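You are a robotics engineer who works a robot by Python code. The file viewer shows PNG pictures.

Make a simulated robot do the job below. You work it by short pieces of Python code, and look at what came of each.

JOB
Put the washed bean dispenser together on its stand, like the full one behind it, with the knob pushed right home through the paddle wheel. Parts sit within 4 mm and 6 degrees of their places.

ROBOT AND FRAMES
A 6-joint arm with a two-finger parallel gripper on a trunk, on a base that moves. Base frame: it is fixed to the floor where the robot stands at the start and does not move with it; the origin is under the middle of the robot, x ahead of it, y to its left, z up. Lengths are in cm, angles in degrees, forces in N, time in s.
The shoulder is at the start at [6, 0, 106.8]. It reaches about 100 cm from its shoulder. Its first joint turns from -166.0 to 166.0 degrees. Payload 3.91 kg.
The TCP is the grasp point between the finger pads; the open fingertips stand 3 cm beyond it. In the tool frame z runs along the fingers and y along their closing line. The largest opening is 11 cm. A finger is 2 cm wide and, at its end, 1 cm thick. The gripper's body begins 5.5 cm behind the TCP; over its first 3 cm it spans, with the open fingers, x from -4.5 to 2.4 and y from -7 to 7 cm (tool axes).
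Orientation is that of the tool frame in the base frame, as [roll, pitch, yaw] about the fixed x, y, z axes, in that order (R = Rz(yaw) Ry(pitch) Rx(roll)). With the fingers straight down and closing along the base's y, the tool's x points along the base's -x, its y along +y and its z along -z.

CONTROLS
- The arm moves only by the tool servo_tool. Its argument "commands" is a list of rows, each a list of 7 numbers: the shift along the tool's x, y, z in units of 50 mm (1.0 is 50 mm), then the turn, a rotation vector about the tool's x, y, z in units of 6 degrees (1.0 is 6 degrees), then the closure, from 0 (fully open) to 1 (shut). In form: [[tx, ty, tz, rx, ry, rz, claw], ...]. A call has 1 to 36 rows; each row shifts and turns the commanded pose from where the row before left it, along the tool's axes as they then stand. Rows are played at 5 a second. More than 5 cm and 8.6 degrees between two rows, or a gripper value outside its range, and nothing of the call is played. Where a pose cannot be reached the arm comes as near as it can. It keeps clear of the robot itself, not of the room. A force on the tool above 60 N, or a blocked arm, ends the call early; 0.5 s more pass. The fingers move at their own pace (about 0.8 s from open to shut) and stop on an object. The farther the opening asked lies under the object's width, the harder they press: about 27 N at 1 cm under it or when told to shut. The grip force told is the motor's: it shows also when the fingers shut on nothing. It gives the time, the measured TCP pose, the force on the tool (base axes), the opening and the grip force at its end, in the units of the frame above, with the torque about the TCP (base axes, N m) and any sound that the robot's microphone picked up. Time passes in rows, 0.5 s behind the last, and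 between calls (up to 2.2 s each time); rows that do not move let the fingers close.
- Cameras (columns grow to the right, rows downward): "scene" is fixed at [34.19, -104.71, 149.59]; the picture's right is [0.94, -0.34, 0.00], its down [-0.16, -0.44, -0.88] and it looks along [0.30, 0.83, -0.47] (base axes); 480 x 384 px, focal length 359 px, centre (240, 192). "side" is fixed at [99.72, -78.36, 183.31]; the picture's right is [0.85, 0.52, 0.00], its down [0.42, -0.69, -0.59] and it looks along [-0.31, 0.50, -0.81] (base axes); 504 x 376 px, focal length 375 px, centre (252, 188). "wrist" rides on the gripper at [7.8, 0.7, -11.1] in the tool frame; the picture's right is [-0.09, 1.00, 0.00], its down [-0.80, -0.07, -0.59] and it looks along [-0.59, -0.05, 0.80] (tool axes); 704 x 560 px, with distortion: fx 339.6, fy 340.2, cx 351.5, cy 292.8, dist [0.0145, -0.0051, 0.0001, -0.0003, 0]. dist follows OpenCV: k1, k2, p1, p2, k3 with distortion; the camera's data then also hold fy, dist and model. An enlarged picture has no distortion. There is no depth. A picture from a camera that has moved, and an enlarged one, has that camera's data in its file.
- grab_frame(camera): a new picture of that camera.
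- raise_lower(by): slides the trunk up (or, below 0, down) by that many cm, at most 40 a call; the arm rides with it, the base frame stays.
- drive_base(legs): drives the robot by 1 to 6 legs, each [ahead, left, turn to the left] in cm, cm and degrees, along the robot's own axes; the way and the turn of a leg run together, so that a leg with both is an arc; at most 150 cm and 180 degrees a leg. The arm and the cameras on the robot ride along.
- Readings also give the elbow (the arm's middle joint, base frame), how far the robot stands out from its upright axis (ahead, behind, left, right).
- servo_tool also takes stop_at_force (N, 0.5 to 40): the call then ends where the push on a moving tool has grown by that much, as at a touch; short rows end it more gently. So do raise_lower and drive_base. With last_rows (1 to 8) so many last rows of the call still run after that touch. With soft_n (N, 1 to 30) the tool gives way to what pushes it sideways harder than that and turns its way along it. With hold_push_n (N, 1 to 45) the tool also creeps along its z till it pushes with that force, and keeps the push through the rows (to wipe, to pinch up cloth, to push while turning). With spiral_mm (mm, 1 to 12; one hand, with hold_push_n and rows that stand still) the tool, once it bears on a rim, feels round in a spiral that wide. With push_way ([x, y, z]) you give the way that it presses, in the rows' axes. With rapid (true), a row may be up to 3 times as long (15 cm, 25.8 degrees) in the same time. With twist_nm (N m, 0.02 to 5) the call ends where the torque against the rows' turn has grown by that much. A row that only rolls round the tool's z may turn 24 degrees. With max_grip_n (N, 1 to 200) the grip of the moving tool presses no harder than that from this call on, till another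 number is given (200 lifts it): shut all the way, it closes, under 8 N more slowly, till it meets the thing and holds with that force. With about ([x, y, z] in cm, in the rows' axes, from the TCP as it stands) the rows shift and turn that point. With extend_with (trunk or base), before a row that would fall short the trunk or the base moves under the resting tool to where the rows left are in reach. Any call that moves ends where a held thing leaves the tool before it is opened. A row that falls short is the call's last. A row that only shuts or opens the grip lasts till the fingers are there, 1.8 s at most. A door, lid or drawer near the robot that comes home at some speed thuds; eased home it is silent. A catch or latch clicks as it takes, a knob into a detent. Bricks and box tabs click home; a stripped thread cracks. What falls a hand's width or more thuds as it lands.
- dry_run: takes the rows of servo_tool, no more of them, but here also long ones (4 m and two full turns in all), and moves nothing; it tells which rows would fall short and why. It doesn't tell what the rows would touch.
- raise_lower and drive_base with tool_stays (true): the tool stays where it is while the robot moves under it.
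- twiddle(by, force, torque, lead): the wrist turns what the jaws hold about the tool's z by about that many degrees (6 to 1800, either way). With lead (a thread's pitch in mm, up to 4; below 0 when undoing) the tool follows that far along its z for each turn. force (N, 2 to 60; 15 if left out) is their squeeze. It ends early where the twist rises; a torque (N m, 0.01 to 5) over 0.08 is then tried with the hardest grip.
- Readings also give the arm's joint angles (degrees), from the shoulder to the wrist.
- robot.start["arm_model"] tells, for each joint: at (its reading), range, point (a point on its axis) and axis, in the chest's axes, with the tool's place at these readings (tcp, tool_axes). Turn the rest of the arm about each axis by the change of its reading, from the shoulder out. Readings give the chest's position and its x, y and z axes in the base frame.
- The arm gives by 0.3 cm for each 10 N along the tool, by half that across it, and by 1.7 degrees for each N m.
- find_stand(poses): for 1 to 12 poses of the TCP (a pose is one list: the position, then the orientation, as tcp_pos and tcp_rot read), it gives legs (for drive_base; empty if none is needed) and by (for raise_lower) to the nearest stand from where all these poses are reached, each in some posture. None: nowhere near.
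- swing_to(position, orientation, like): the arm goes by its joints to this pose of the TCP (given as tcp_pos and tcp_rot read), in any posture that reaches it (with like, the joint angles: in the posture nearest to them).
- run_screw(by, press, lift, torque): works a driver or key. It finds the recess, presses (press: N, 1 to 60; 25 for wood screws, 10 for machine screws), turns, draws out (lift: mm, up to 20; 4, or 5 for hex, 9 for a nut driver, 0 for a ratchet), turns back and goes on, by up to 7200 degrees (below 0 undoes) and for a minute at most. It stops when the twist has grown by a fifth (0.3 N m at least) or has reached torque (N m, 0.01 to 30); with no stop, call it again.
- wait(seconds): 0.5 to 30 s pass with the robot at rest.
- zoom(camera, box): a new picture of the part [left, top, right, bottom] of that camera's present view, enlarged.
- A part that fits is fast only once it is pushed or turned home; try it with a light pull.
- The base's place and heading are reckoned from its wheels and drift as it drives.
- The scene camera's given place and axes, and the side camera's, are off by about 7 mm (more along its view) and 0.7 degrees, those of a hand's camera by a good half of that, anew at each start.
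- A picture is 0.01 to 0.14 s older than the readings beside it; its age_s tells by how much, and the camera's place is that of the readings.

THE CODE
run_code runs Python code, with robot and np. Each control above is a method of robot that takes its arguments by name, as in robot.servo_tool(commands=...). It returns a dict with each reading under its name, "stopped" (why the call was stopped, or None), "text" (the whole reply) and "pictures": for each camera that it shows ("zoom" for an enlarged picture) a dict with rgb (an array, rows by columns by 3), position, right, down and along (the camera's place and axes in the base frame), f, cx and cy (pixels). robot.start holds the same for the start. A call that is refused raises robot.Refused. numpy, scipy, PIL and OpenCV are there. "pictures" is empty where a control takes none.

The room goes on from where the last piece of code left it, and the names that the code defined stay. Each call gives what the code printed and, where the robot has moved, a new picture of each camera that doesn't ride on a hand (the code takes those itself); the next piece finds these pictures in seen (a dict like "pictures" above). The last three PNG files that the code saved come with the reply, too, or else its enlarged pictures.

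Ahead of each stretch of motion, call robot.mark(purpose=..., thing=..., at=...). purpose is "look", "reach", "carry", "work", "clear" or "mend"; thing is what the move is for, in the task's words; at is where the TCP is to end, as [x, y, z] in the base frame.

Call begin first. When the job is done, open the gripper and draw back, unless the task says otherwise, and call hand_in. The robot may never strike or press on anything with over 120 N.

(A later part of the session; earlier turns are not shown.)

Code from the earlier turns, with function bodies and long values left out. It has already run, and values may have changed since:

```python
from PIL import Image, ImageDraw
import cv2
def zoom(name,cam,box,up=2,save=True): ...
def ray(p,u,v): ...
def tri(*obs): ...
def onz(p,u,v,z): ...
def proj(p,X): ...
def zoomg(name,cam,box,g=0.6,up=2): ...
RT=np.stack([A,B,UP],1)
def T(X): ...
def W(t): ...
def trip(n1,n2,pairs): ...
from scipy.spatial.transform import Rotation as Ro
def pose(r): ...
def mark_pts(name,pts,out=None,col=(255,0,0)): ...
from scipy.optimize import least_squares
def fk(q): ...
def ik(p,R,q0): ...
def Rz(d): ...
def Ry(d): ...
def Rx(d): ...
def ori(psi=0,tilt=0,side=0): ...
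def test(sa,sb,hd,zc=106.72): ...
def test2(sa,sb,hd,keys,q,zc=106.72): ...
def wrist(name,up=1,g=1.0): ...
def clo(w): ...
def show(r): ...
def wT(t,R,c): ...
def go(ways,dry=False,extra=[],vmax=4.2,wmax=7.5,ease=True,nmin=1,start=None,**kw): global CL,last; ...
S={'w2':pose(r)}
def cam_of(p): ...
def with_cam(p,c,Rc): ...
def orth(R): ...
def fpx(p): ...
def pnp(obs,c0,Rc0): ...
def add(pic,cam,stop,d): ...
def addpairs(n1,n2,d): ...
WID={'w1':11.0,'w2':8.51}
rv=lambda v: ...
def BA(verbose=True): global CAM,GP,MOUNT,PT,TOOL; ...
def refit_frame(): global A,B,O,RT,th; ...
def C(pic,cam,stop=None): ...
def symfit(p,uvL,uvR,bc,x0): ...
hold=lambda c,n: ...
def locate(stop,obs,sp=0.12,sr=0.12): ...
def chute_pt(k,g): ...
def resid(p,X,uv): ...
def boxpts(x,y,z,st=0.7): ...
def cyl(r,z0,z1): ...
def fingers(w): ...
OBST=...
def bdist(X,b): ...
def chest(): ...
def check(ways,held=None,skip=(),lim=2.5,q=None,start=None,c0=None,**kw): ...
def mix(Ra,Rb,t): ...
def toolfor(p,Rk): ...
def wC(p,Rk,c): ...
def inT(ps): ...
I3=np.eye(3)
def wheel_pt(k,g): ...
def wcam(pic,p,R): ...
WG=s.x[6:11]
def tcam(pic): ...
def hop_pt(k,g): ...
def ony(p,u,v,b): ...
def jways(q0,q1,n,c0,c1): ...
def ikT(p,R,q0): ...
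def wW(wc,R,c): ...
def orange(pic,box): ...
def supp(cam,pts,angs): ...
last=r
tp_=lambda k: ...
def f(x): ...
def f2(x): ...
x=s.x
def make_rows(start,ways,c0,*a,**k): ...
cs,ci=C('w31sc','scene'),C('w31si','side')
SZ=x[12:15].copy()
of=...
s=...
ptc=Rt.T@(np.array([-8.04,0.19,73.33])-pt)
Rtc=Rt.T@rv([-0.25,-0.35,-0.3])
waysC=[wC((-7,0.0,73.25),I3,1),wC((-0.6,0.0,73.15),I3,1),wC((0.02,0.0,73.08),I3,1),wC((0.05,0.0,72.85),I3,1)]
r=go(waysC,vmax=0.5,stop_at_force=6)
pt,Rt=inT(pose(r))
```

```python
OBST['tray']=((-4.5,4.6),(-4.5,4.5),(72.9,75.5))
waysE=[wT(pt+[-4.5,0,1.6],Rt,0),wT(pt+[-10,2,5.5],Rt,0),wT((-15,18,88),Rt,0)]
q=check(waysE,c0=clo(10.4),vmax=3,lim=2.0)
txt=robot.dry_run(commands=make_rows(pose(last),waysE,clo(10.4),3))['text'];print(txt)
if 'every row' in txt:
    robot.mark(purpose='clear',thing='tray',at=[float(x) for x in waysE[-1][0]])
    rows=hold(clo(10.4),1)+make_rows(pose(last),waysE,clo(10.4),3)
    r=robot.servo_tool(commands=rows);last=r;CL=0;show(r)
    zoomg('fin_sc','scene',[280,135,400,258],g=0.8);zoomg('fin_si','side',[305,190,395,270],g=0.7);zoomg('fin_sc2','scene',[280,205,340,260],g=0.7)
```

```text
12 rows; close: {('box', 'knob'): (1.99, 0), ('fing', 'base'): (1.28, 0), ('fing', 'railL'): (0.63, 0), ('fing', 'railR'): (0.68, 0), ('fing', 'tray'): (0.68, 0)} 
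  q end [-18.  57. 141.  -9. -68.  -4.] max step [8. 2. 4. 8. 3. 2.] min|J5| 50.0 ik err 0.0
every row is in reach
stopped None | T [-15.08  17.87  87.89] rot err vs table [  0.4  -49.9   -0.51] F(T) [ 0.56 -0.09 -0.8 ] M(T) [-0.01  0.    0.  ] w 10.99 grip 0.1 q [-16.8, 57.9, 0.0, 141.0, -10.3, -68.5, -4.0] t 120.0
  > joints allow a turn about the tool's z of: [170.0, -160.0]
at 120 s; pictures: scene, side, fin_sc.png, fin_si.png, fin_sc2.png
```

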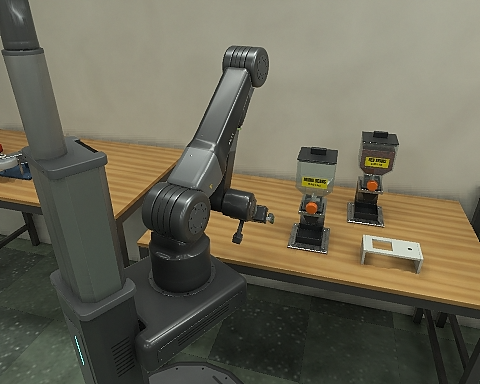

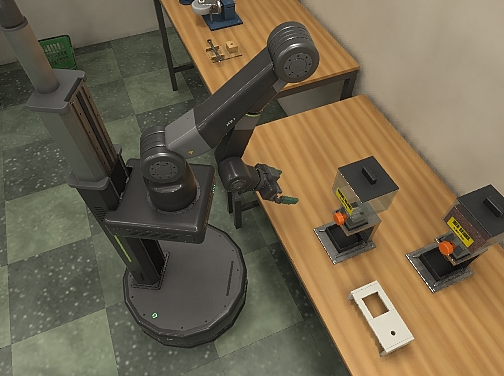

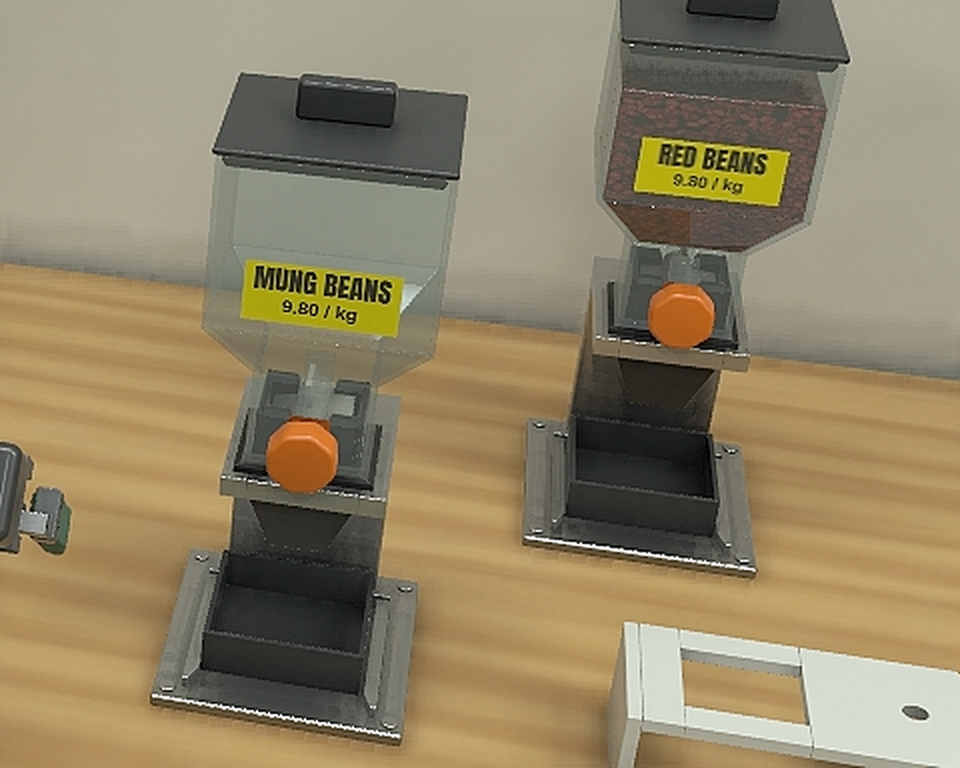

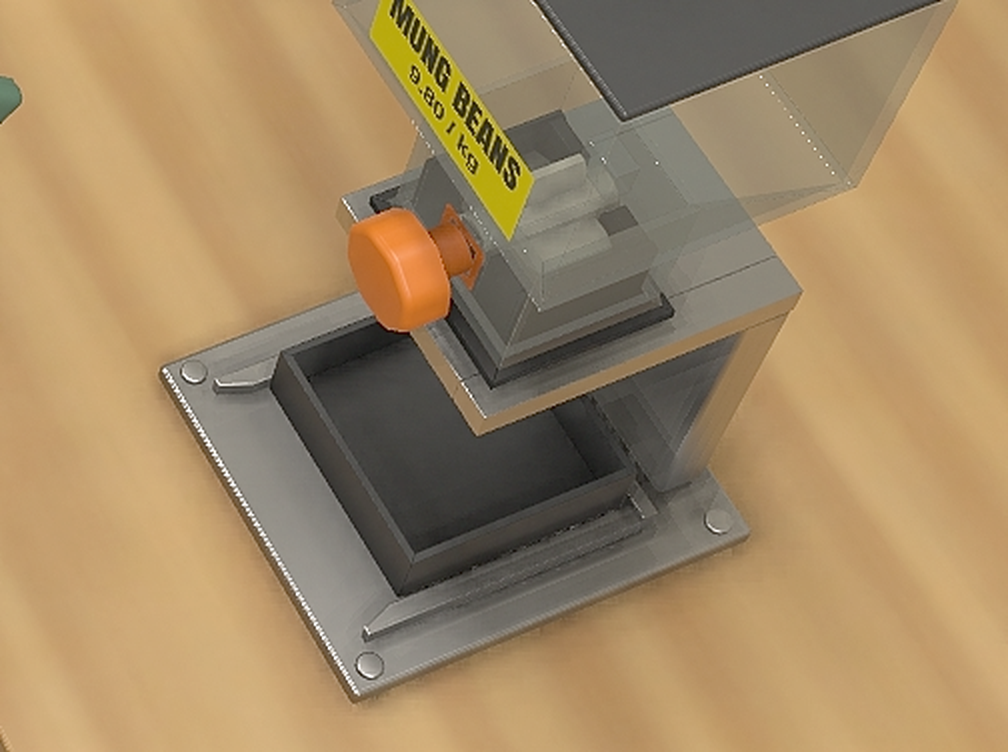

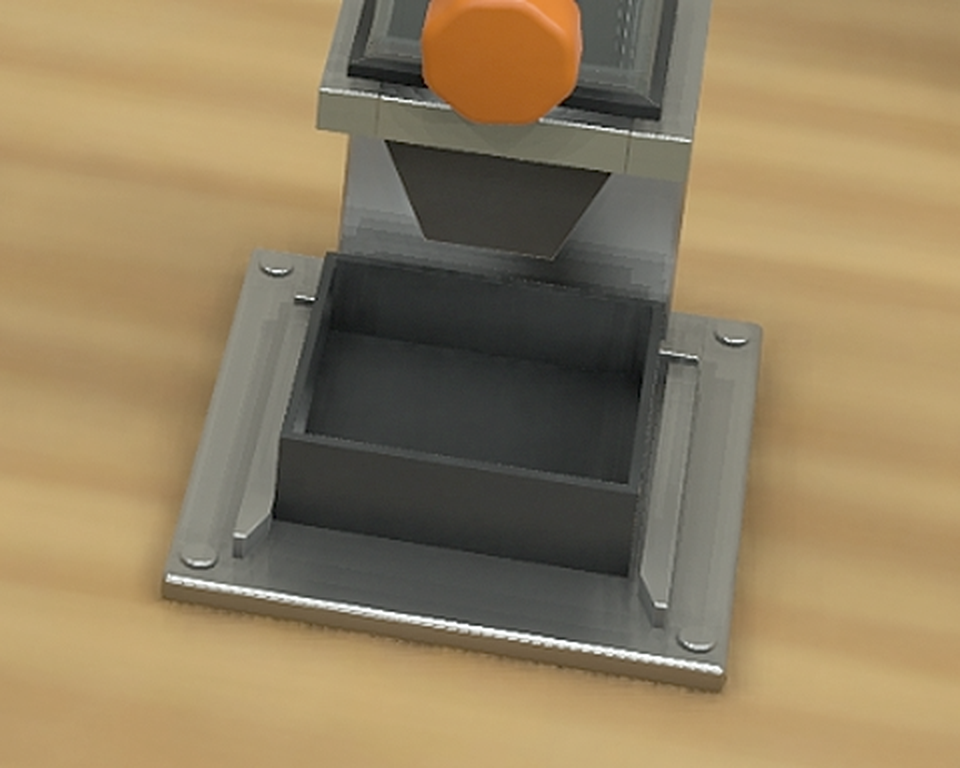

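```python
cs,ci=C('fin_sc2','scene'),C('fin_si','side')
of=[(ci,(-1,1,1),(282,352)),(ci,(-1,-1,1),(414,560)),(ci,(1,-1,1),(637,468)),(cs,(-1,1,1),(281,437)),(cs,(-1,-1,1),(639,493)),(cs,(1,1,1),(328,252)),(cs,(1,-1,1),(665,301)),(cs,(-1,-1,0),(629,576))]
s=least_squares(lambda x:np.concatenate([resid(c_,x[:3]+rv(x[3:6])@(np.array([4.48,4.48,2.58])*k),uv) for c_,k,uv in of]),[0,0,73,0,0,0]);print('tray',s.x,np.abs(s.fun).max())
zoomg('e_si','side',[330,196,380,234],g=0.8);zoomg('e_sc','scene',[290,182,338,222],g=0.8);zoomg('e_lid','side',[326,148,406,210],g=0.8)
f1=supp(C('e_si','side'),orange('e_si',(50,300,300,600)),np.arange(80,250,10));f2=supp(C('e_sc','scene'),orange('e_sc',(310,385,570,630)),np.arange(-30,200,10))
s=least_squares(lambda x:np.r_[f1(x),f2(x)],[-5.7,0,88.2,0]);print('knob',s.x,np.abs(s.fun).max())
cs,ci=C('fin_sc','scene'),C('e_lid','side')
ol=[(cs,(-1,1),(213,149)),(cs,(1,1),(241,73)),(cs,(1,-1),(468,95)),(cs,(-1,-1),(462,174)),(ci,(-1,1),(161,243)),(ci,(-1,-1),(459,659)),(ci,(1,-1),(906,489))]
s=least_squares(lambda x:np.concatenate([resid(c_,x[:3]+rv(x[3:6])@[5.58*k[0],6.08*k[1],0],uv) for c_,k,uv in ol]),[0,0,105,0,0,0]);print('lid',s.x,np.abs(s.fun).max())
```

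```text
tray [ 0.22  0.15 72.87 -0.49 -0.14  0.16] 0.09579274566421353
knob [-5.69  0.2  88.15 -5.95] 0.14988109734219235
lid [  0.08   0.18 105.54  -0.26   0.21   0.23] 0.07731179322550584
at 120 s; pictures: e_si.png, e_sc.png, e_lid.png
```

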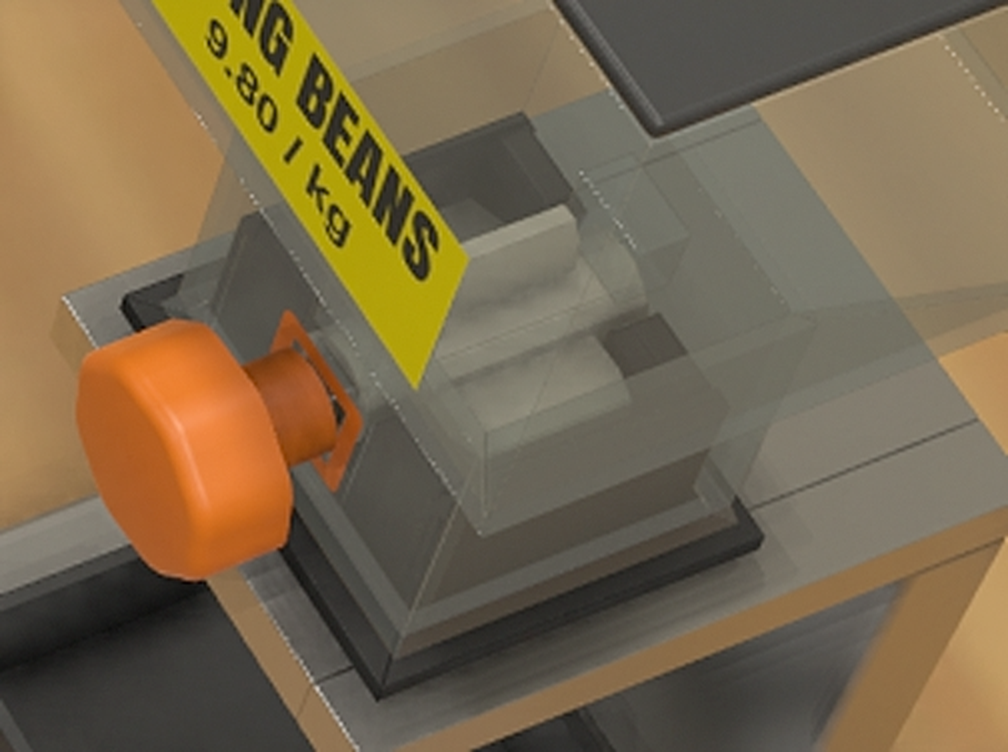

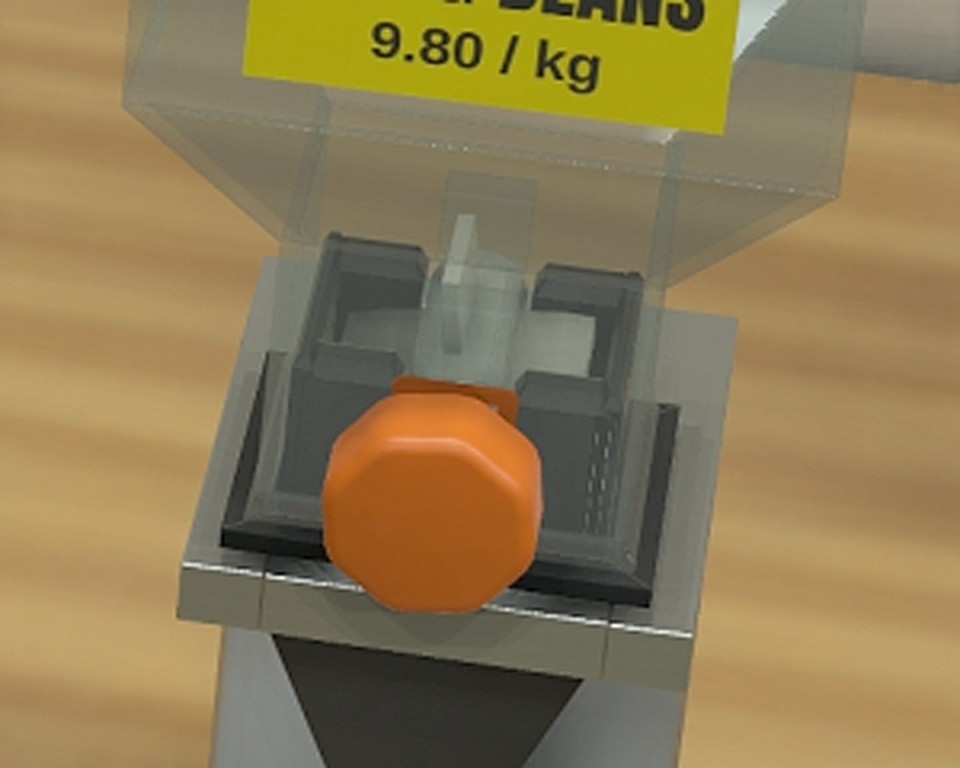

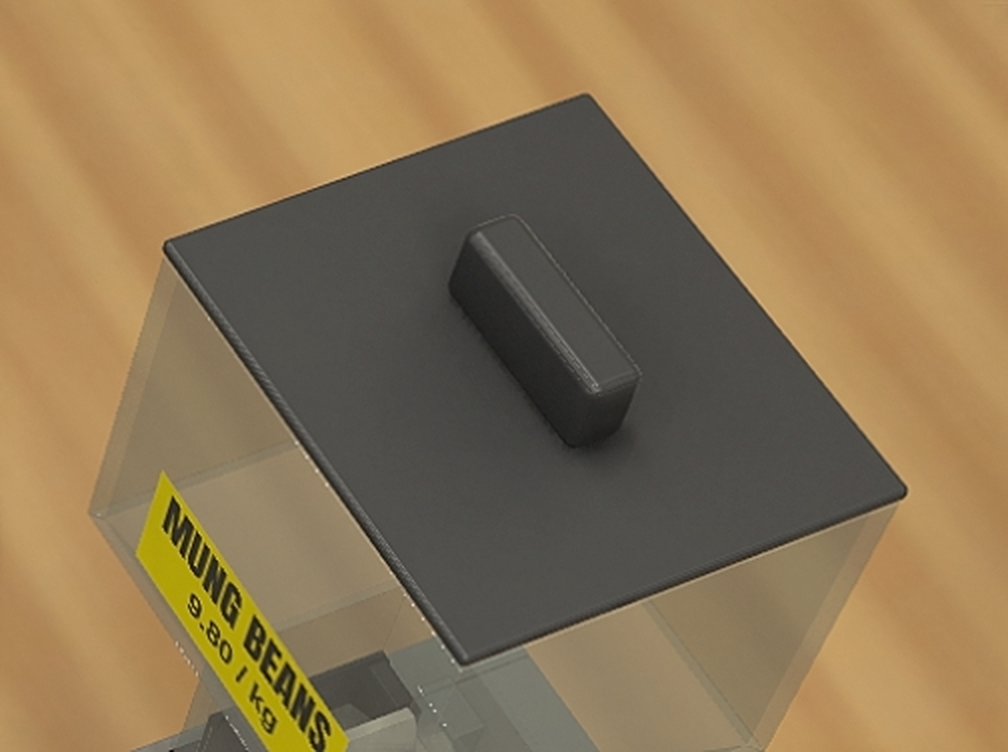

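```python
cs,ci=C('e_sc','scene'),C('e_si','side')
ow=[(cs,('top',1,1,0),(458,214)),(cs,('top',1,-1,0),(475,216)),(cs,('side',1,-1,1),(594,316)),(cs,('side',1,1,1),(347,311)),(ci,('top',1,1,0),(565,204)),(ci,('top',1,-1,0),(576,219)),(ci,('side',1,-1,1),(626,378)),(ci,('side',-1,-1,1),(489,432))]
s=least_squares(lambda x:np.concatenate([resid(c_,x[:3]+Rx(x[3])@wheel_pt(k,WG),uv) for c_,k,uv in ow]),[0,0,88.2,0],loss='soft_l1',f_scale=0.03);print('wheel',s.x,s.fun.round(2))
zoomg('e_sc3','scene',[301,196,325,218],g=0.8);zoomg('f_sc3','scene',[361,172,385,194],g=0.8)
```

```text
wheel [ 0.13  0.19 88.34 -7.36] [ 0.   -0.02 -0.02 -0.05  0.    0.02 -0.01  0.02  0.   -0.02  0.   -0.04
  0.1   0.35 -0.08  0.4 ]
at 120 s; pictures: e_sc3.png, f_sc3.png
```

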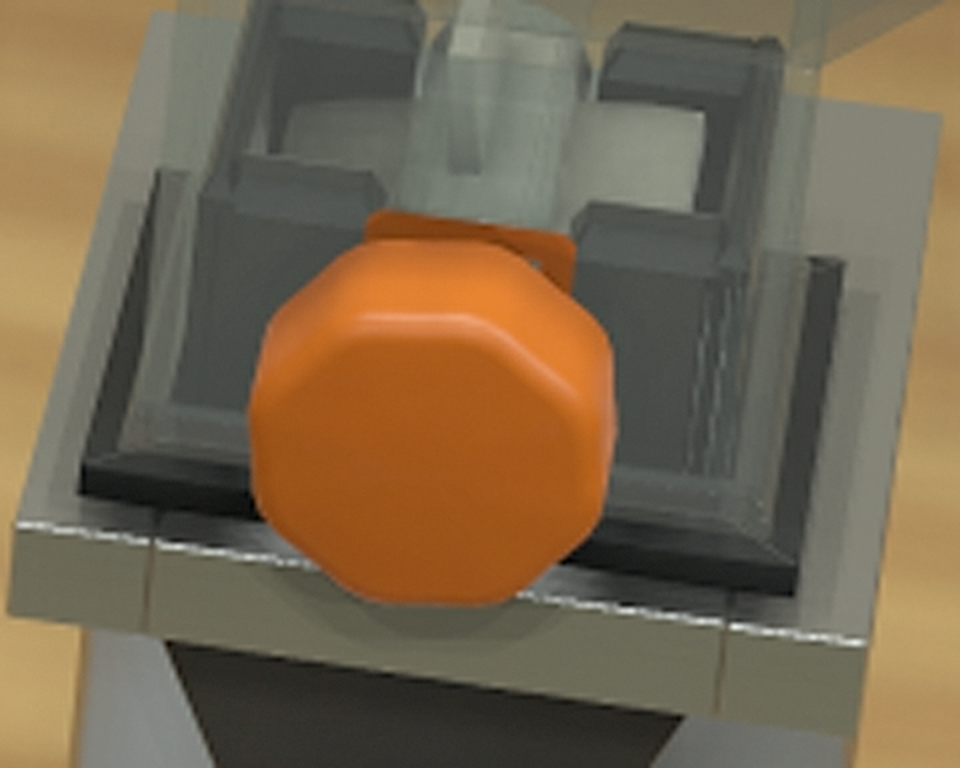

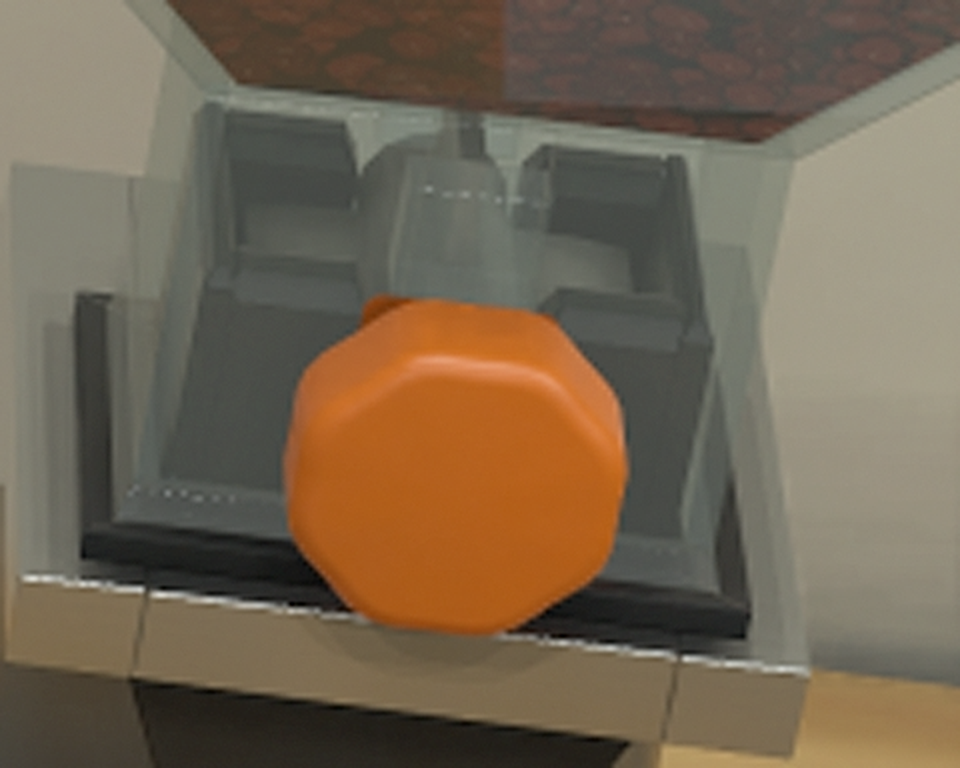

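```python
KC=np.array([-5.69,0.2,88.15]);Rk=Rx(-6)@ori(0,90)
waysN=[wT((-14.5,6,88.2),mix(RT.T@pose(last)[1],Rk,0.7),clo(6.5)),wT((-12.5,0.8,88.15),Rk,clo(5.4)),wT((-10.8,0.2,88.15),Rk,clo(5.4))]
q=check(waysN,vmax=3,lim=3)
txt=robot.dry_run(commands=make_rows(pose(last),waysN,CL,3))['text'];print(txt)
if 'every row' in txt:
    robot.mark(purpose='mend',thing='knob',at=[float(x) for x in W(KC+[-1.1,0,0])])
    r=go(waysN,vmax=3);S['w33']=pose(r);WID['w33']=r['width'];zoomg('w33a','wrist',[250,90,470,300],g=0.8);zoomg('w33si','side',[315,193,380,242],g=0.8)
```

```text
8 rows; close: {('fing', 'knob'): (2.06, 7)} 
  q end [ 24.  74. 119. -54. -98. -17.] max step [10.  4.  6. 10.  8.  5.] min|J5| 74.0 ik err 0.0
every row is in reach
stopped None | T [-10.86   0.2   88.51] rot err vs table [-92.4  -84.    92.69] F(T) [ 0.69 -0.61 -0.5 ] M(T) [ 0.01 -0.01  0.  ] w 5.43 grip 0.1 q [23.9, 73.9, 0.0, 119.2, -54.4, -98.0, -16.8] t 122.7
  > joints allow a turn about the tool's z of: [180.0, -150.0]
  miss [-0.06  0.    0.36] [ 0.01 -0.25  0.31] 8 rows
at 123 s; pictures: scene, side, w33a.png, w33si.png
```

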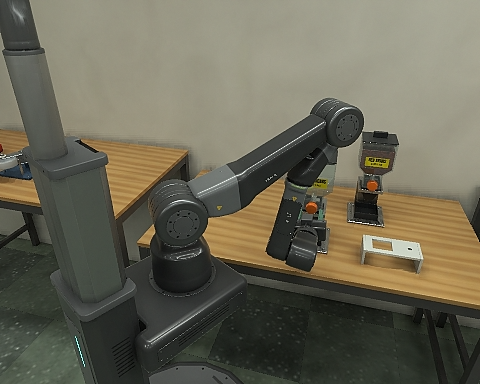

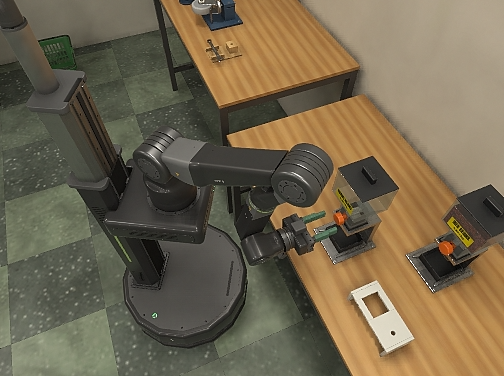

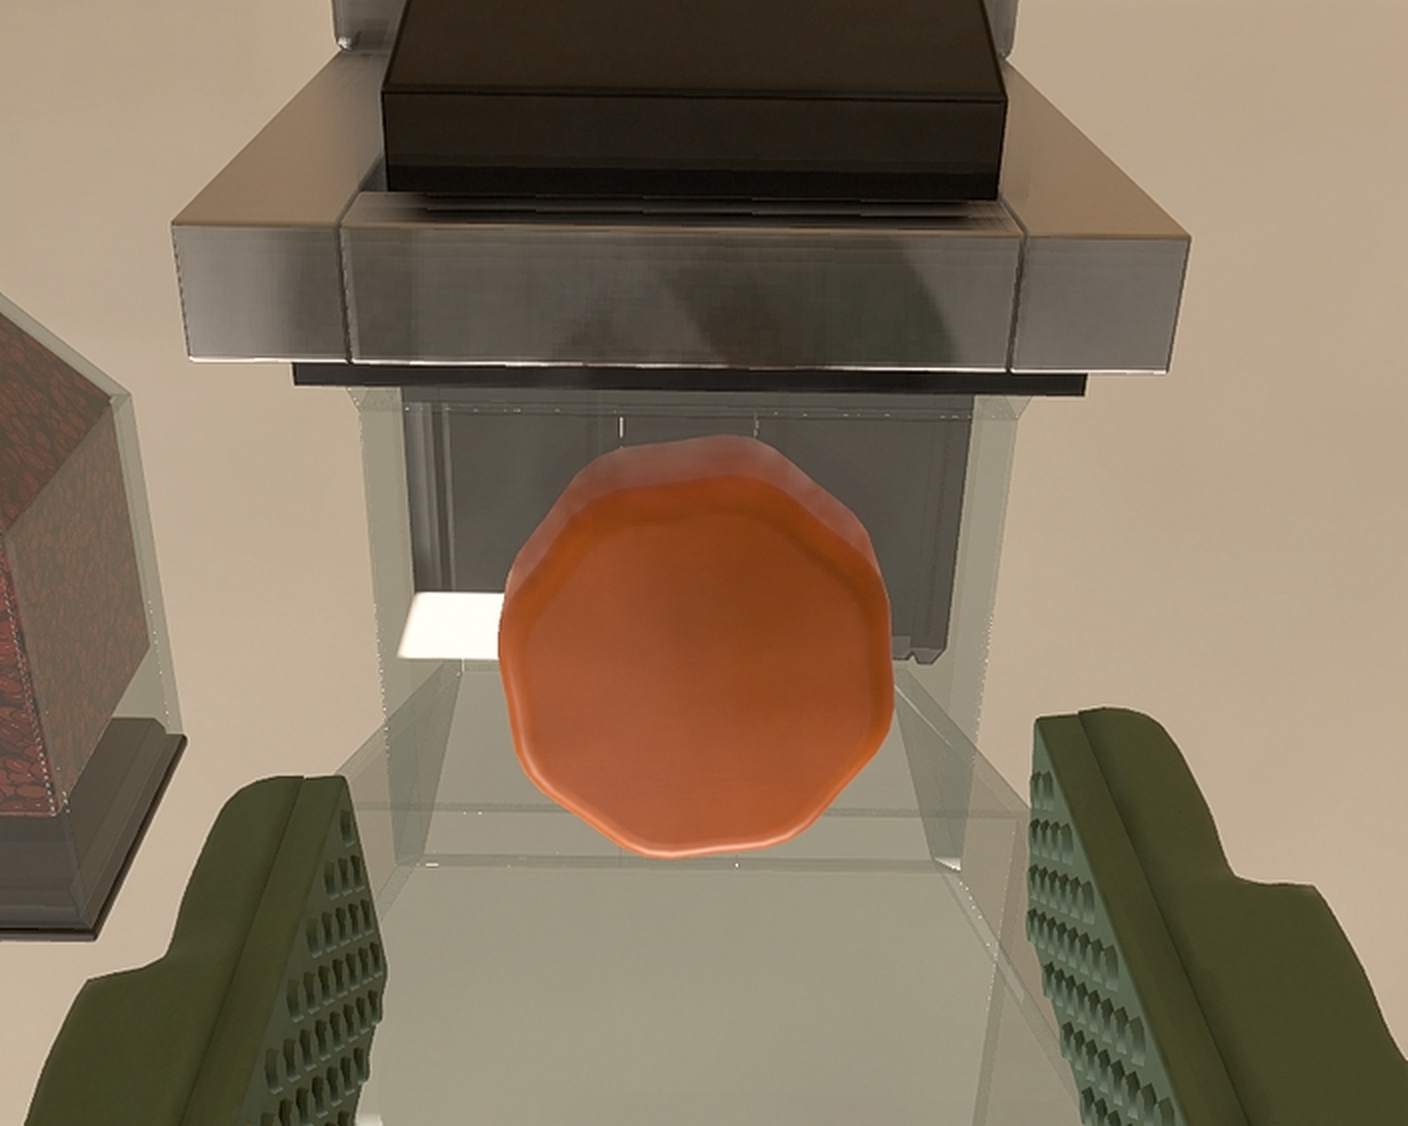

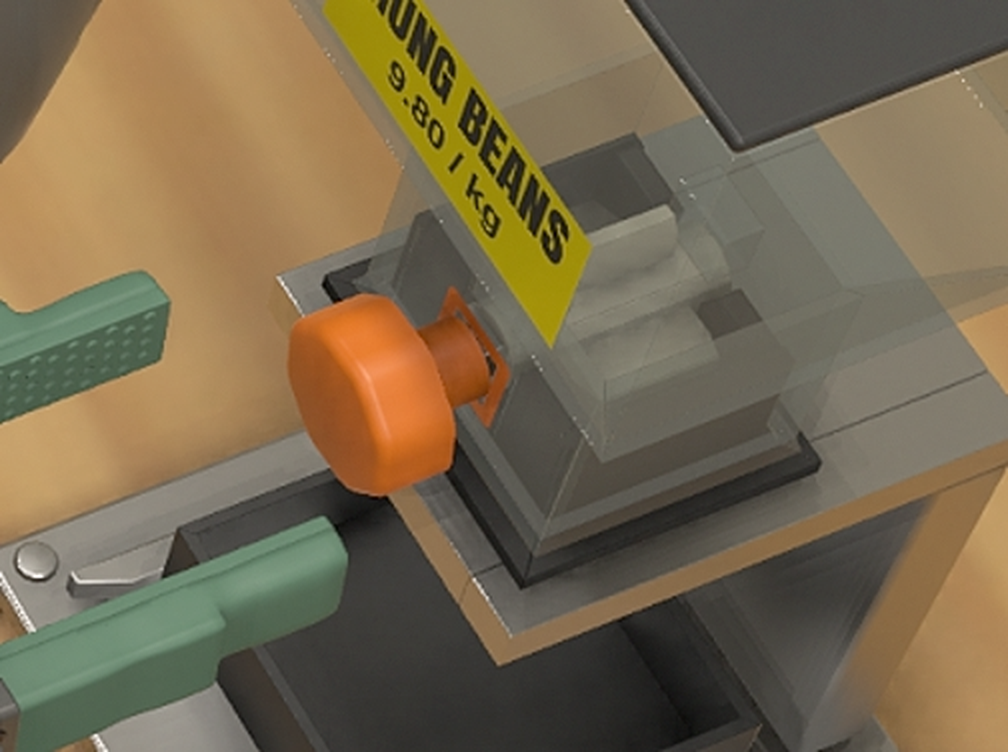

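```python
locate('w33',[('w33a','top_FR',(188,360)),('w33a','top_FL',(1170,373)),('w33a',(-3.97,-4.49,84.65),(171,224)),('w33a',(-3.97,4.49,84.65),(1191,238))])
def orange2(pic,box):
    im=np.array(Image.open(pic+'.png').convert('RGB')).astype(float);m=(im[...,0]>1.3*im[...,1])&(im[...,0]>1.45*im[...,2])
    mm=np.zeros_like(m);mm[box[1]:box[3],box[0]:box[2]]=1;m=cv2.morphologyEx((m&mm).astype(np.uint8),cv2.MORPH_OPEN,np.ones((5,5)));n,l,st,_=cv2.connectedComponentsWithStats(m);k=1+st[1:,4].argmax();return np.argwhere(l==k)[:,::-1]
f1=supp(C('e_si','side'),orange('e_si',(50,300,300,600)),np.arange(80,250,10));f2=supp(C('w33a','wrist','w33'),orange2('w33a',(480,420,910,880)),np.arange(-20,205,10))
s=least_squares(lambda x:np.r_[f1(x)*0.5,f2(x)],[-5.7,0,88.2,-5]);print('knob',s.x,np.abs(s.fun).max());KC=s.x[:3];KR=s.x[3]
pt,Rt=inT(TOOL['w33']);print(pt,Rt[:,2],np.degrees(np.arctan2(Rt[2,1],Rt[1,1])))
```

```text
w33 tool T [-10.78   0.14  88.61] rot [-92.5  -84.    92.79] vs reading [ 0.09 -0.07  0.1 ] res 0.08
knob [-5.68  0.2  88.12 -6.86] 0.03827939398161211
[-10.78   0.14  88.61] [1.   0.01 0.  ] -5.996595507875074
at 123 s; pictures: none, as the robot has not moved
```

```python
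Rk=Rx(KR)@ori(0,90);pg=np.array([-6.9,0.2,88.17])
robot.mark(purpose='mend',thing='knob',at=[float(x) for x in W(pg)])
r=go([wT(pg+[-2,0,0],Rk,clo(5)),wT(pg,Rk,clo(4.6))],start=TOOL['w33'],vmax=1.3,extra=hold(clo(4.2),1)+hold(1.0,1))
pt,Rt=inT(pose(r))
d=Rt.T@np.array([0.12,-0.16,0]);rows=[[*map(float,d/5/4),0,0,(2.3-KR)/6/4,1.0]]*4
r=robot.servo_tool(commands=rows+hold(1.0,2),stop_at_force=8);last=r;show(r)
zoomg('m_si','side',[330,196,380,234],g=0.8);zoomg('m_sc','scene',[290,182,338,222],g=0.8)
```

```text
stopped None | T [-6.97  0.27 87.89] rot err vs table [-87.   -83.2   87.09] F(T) [-0.49 -0.85 -0.1 ] M(T) [-0.02  0.07 -0.08] w 3.57 grip 27.0 q [17.4, 73.7, 0.0, 115.5, -47.0, -96.0, -13.6] t 125.7
  > mean force: [0.03, -0.11, 0.31]
  > joints allow a turn about the tool's z of: [180.0, -150.0]
  miss [-0.07  0.07 -0.28] [0.07 0.36 0.07] 7 rows
stopped None | T [-6.96  0.31 88.07] rot err vs table [ 76.5  -87.7  -76.81] F(T) [-2.47 -0.68 -0.3 ] M(T) [ 0.02  0.18 -0.02] w 3.57 grip 26.9 q [17.2, 73.5, 0.0, 115.6, -46.5, -95.8, -4.5] t 127.0
  > mean force: [-0.79, -2.91, -0.73]
  > joints allow a turn about the tool's z of: [170.0, -160.0]
at 127 s; pictures: scene, side, m_si.png, m_sc.png
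```

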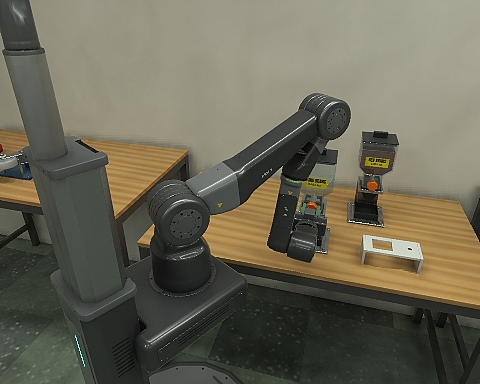

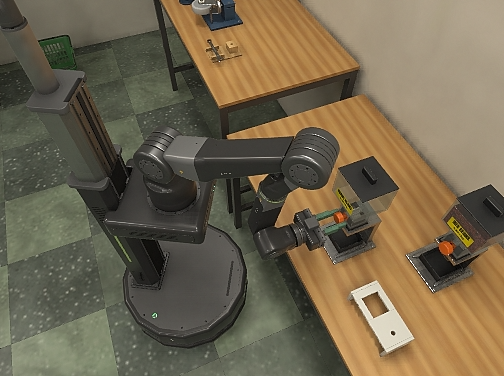

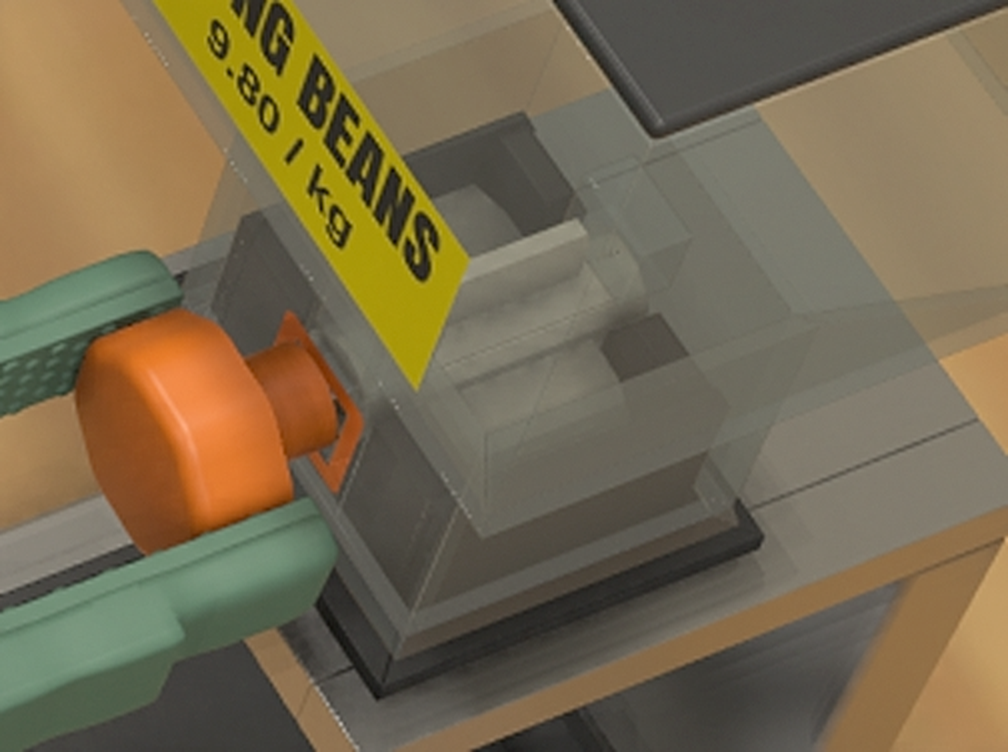

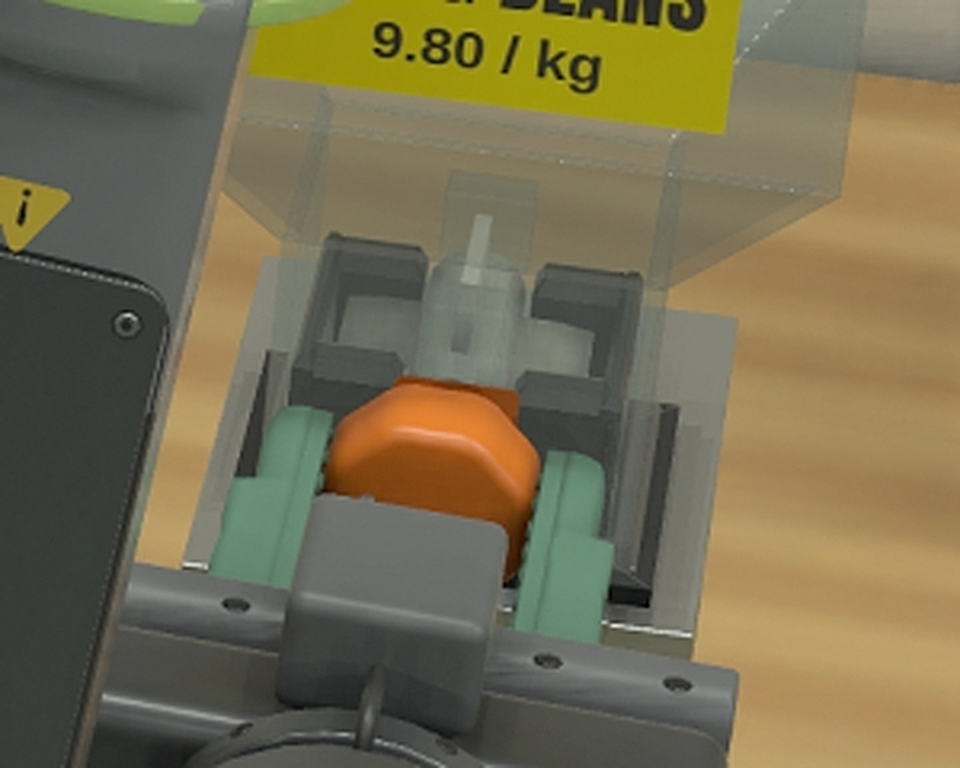

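```python
cs,ci=C('m_sc','scene'),C('m_si','side')
def wfit(ow):
    s=least_squares(lambda x:np.concatenate([resid(c_,x[:3]+Rx(x[3])@wheel_pt(k,WG),uv) for c_,k,uv in ow]),[0,0,88.2,0],loss='soft_l1',f_scale=0.03);print('wheel',s.x,np.abs(s.fun).max().round(2))
wfit([(cs,('top',1,1,0),(475,214)),(cs,('top',1,-1,0),(492,216)),(cs,('side',1,-1,1),(591,333)),(cs,('side',1,1,1),(345,295)),(ci,('top',1,1,0),(578,217)),(ci,('top',1,-1,0),(587,235)),(ci,('side',1,1,1),(473,183))])
pt,Rt=inT(pose(last));d=Rt.T@np.array([0,-0.24,0]);rows=[[*map(float,d/5/3),0,0,0.5/6/3,1.0]]*3
robot.mark(purpose='mend',thing='knob',at=[float(x) for x in W(pt+[0,-0.24,0])])
r=robot.servo_tool(commands=rows+hold(1.0,2),stop_at_force=6);last=r;show(r)
zoomg('m_si','side',[330,196,380,234],g=0.8);zoomg('m_sc','scene',[290,182,338,222],g=0.8)
```

```text
wheel [ 0.15  0.23 88.32  1.67] 0.04
stopped None | T [-7.01  0.17 88.03] rot err vs table [ 77.2  -87.5  -77.31] F(T) [-1.57  0.96 -0.4 ] M(T) [0.05 0.19 0.09] w 3.57 grip 27.1 q [17.7, 73.4, 0.0, 115.3, -47.4, -95.4, -3.9] t 128.2
  > mean force: [-3.87, -1.74, -0.26]
  > joints allow a turn about the tool's z of: [170.0, -160.0]
at 128 s; pictures: scene, side, m_si.png, m_sc.png
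```

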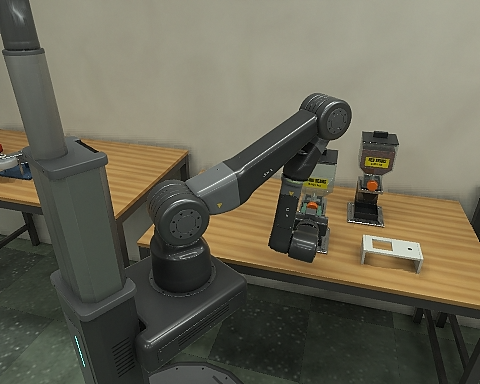

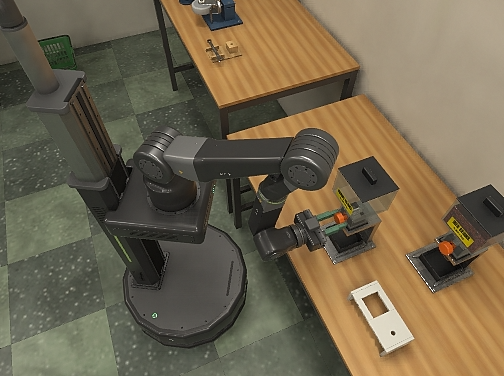

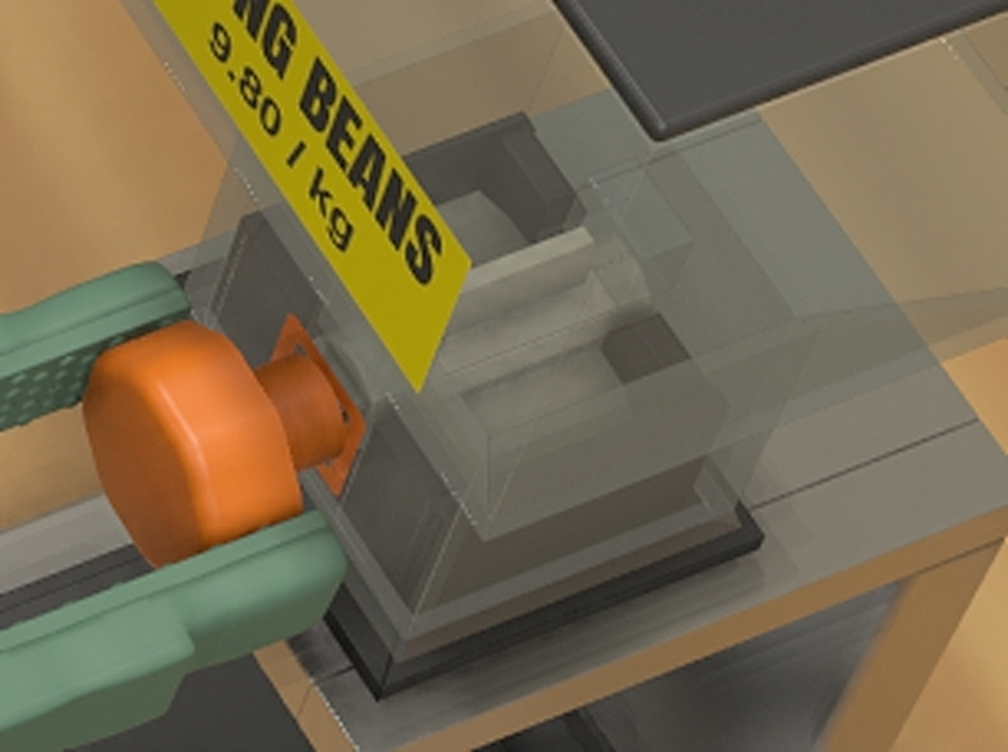

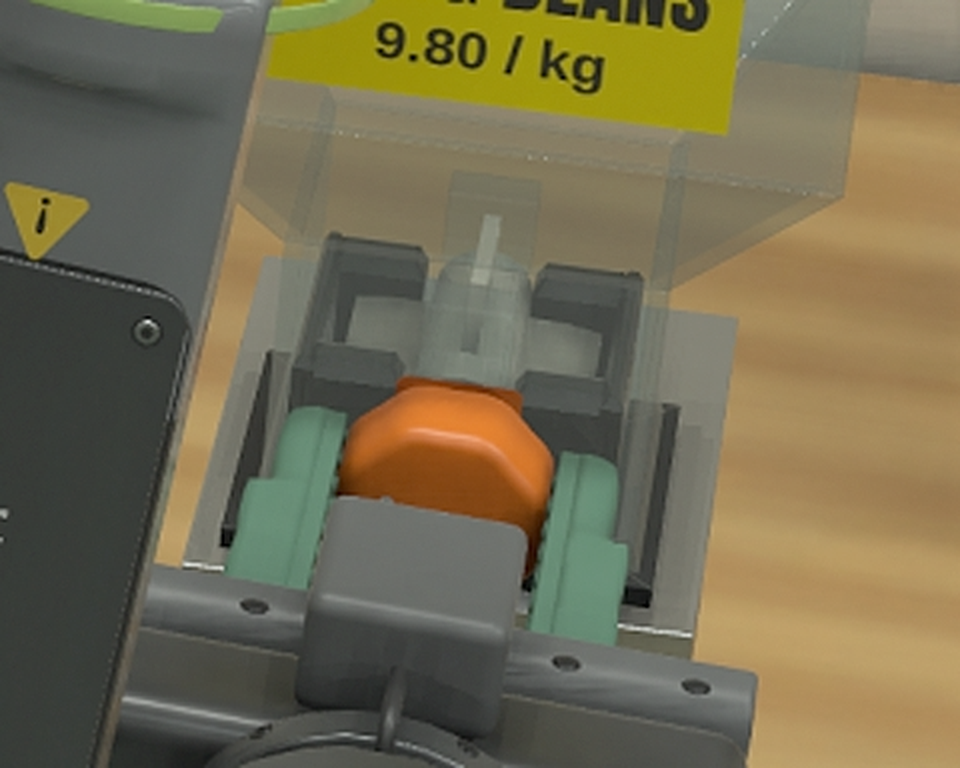

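```python
pt,Rt=inT(pose(last))
waysE=[wT(pt+[-4.5,0,0],Rt,clo(5.6)),wT(pt+[-8,5,1],mix(Rt,ori(0,60),0.3),clo(9)),wT((-15,17,91),ori(0,60),0)]
q=check(waysE,c0=clo(5.4),vmax=2.8,lim=1.5)
rows=hold(clo(5.4),1)+make_rows(pose(last),waysE,clo(5.4),2.8)
txt=robot.dry_run(commands=rows)['text'];print(txt)
if 'every row' in txt:
    robot.mark(purpose='clear',thing='knob',at=[float(x) for x in waysE[-1][0]])
    r=robot.servo_tool(commands=rows);last=r;CL=0;show(r)
    zoomg('e_si','side',[330,196,380,234],g=0.8);zoomg('e_sc','scene',[290,182,338,222],g=0.8);zoomg('fin_sc','scene',[280,135,400,258],g=0.8)
    f1=supp(C('e_si','side'),orange('e_si',(50,300,300,600)),np.arange(80,250,10));f2=supp(C('e_sc','scene'),orange('e_sc',(310,385,570,630)),np.arange(-30,200,10))
    s=least_squares(lambda x:np.r_[f1(x),f2(x)],[-5.7,0,88.2,0]);print('knob',s.x,np.abs(s.fun).max())
```

```text
10 rows; close: {('fing', 'plF'): (1.46, 0), ('fing', 'plR'): (1.46, 0), ('fing', 'knob'): (0.62, 0)} 
  q end [-12.  59. 144. -15. -82.  -7.] max step [9. 2. 6. 9. 3. 3.] min|J5| 82.0 ik err 0.0
would fall short: row 10, 11 (row 10: the arm would meet the robot's body; short by 1.5 cm and 2.0 degrees; the last pose is in reach with the trunk moved by -5.0 cm; with extend_with the robot looks for a place from which the rows are in reach)
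at 128 s; pictures: scene, side
```

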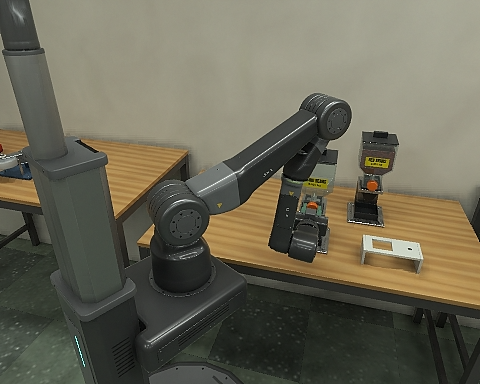

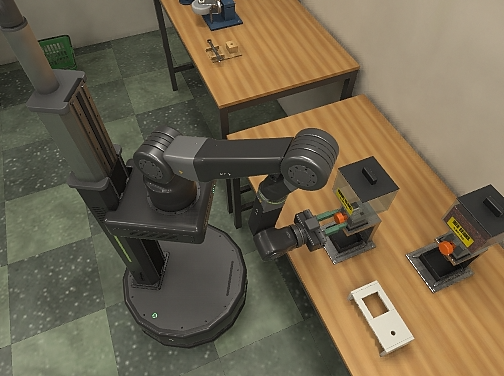

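```python
waysE=[wT(pt+[-4.5,0,0],Rt,clo(5.6)),wT(pt+[-7,5,0.5],mix(Rt,ori(0,55),0.35),clo(8)),wT((-12,19,89),ori(0,55),0)]
q=check(waysE,c0=clo(5.4),vmax=2.8,lim=2.5)
rows=hold(clo(5.4),1)+make_rows(pose(last),waysE,clo(5.4),2.8)
txt=robot.dry_run(commands=rows)['text'];print(txt)
if 'every row' in txt:
    robot.mark(purpose='clear',thing='knob',at=[float(x) for x in waysE[-1][0]])
    r=robot.servo_tool(commands=rows);last=r;CL=0;show(r)
    zoomg('e_si','side',[330,196,380,234],g=0.8);zoomg('e_sc','scene',[290,182,338,222],g=0.8);zoomg('fin_sc','scene',[280,135,400,258],g=0.8)
    f1=supp(C('e_si','side'),orange('e_si',(50,300,300,600)),np.arange(80,250,10));f2=supp(C('e_sc','scene'),orange('e_sc',(310,385,570,630)),np.arange(-30,200,10))
    s=least_squares(lambda x:np.r_[f1(x),f2(x)],[-5.7,0,88.2,0]);print('knob',s.x,np.abs(s.fun).max())
```

```text
10 rows; close: {('fing', 'plF'): (1.52, 0), ('fing', 'plL'): (1.74, 0), ('fing', 'plR'): (1.52, 0), ('fing', 'chute'): (2.41, 0), ('fing', 'flange'): (1.73, 0), ('fing', 'neck'): (1.91, 0), ('fing', 'knob'): (0.62, 0)} 
  q end [-22.  57. 138.  -7. -70.  -2.] max step [10.  3.  6.  9.  6.  4.] min|J5| 70.0 ik err 0.0
every row is in reach
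stopped None | T [-11.93  18.87  88.83] rot err vs table [ -0.1  -55.5   -0.11] F(T) [ 0.99  0.34 -0.9 ] M(T) [ 0.03 -0.02  0.01] w 10.77 grip 0.0 q [-21.2, 57.7, 0.0, 138.1, -6.8, -71.1, -2.3] t 131.5
  > joints allow a turn about the tool's z of: [170.0, -170.0]
knob [-5.69  0.02 88.15 -0.82] 0.08374207487381839
at 132 s; pictures: scene, side, e_si.png, e_sc.png, fin_sc.png
```

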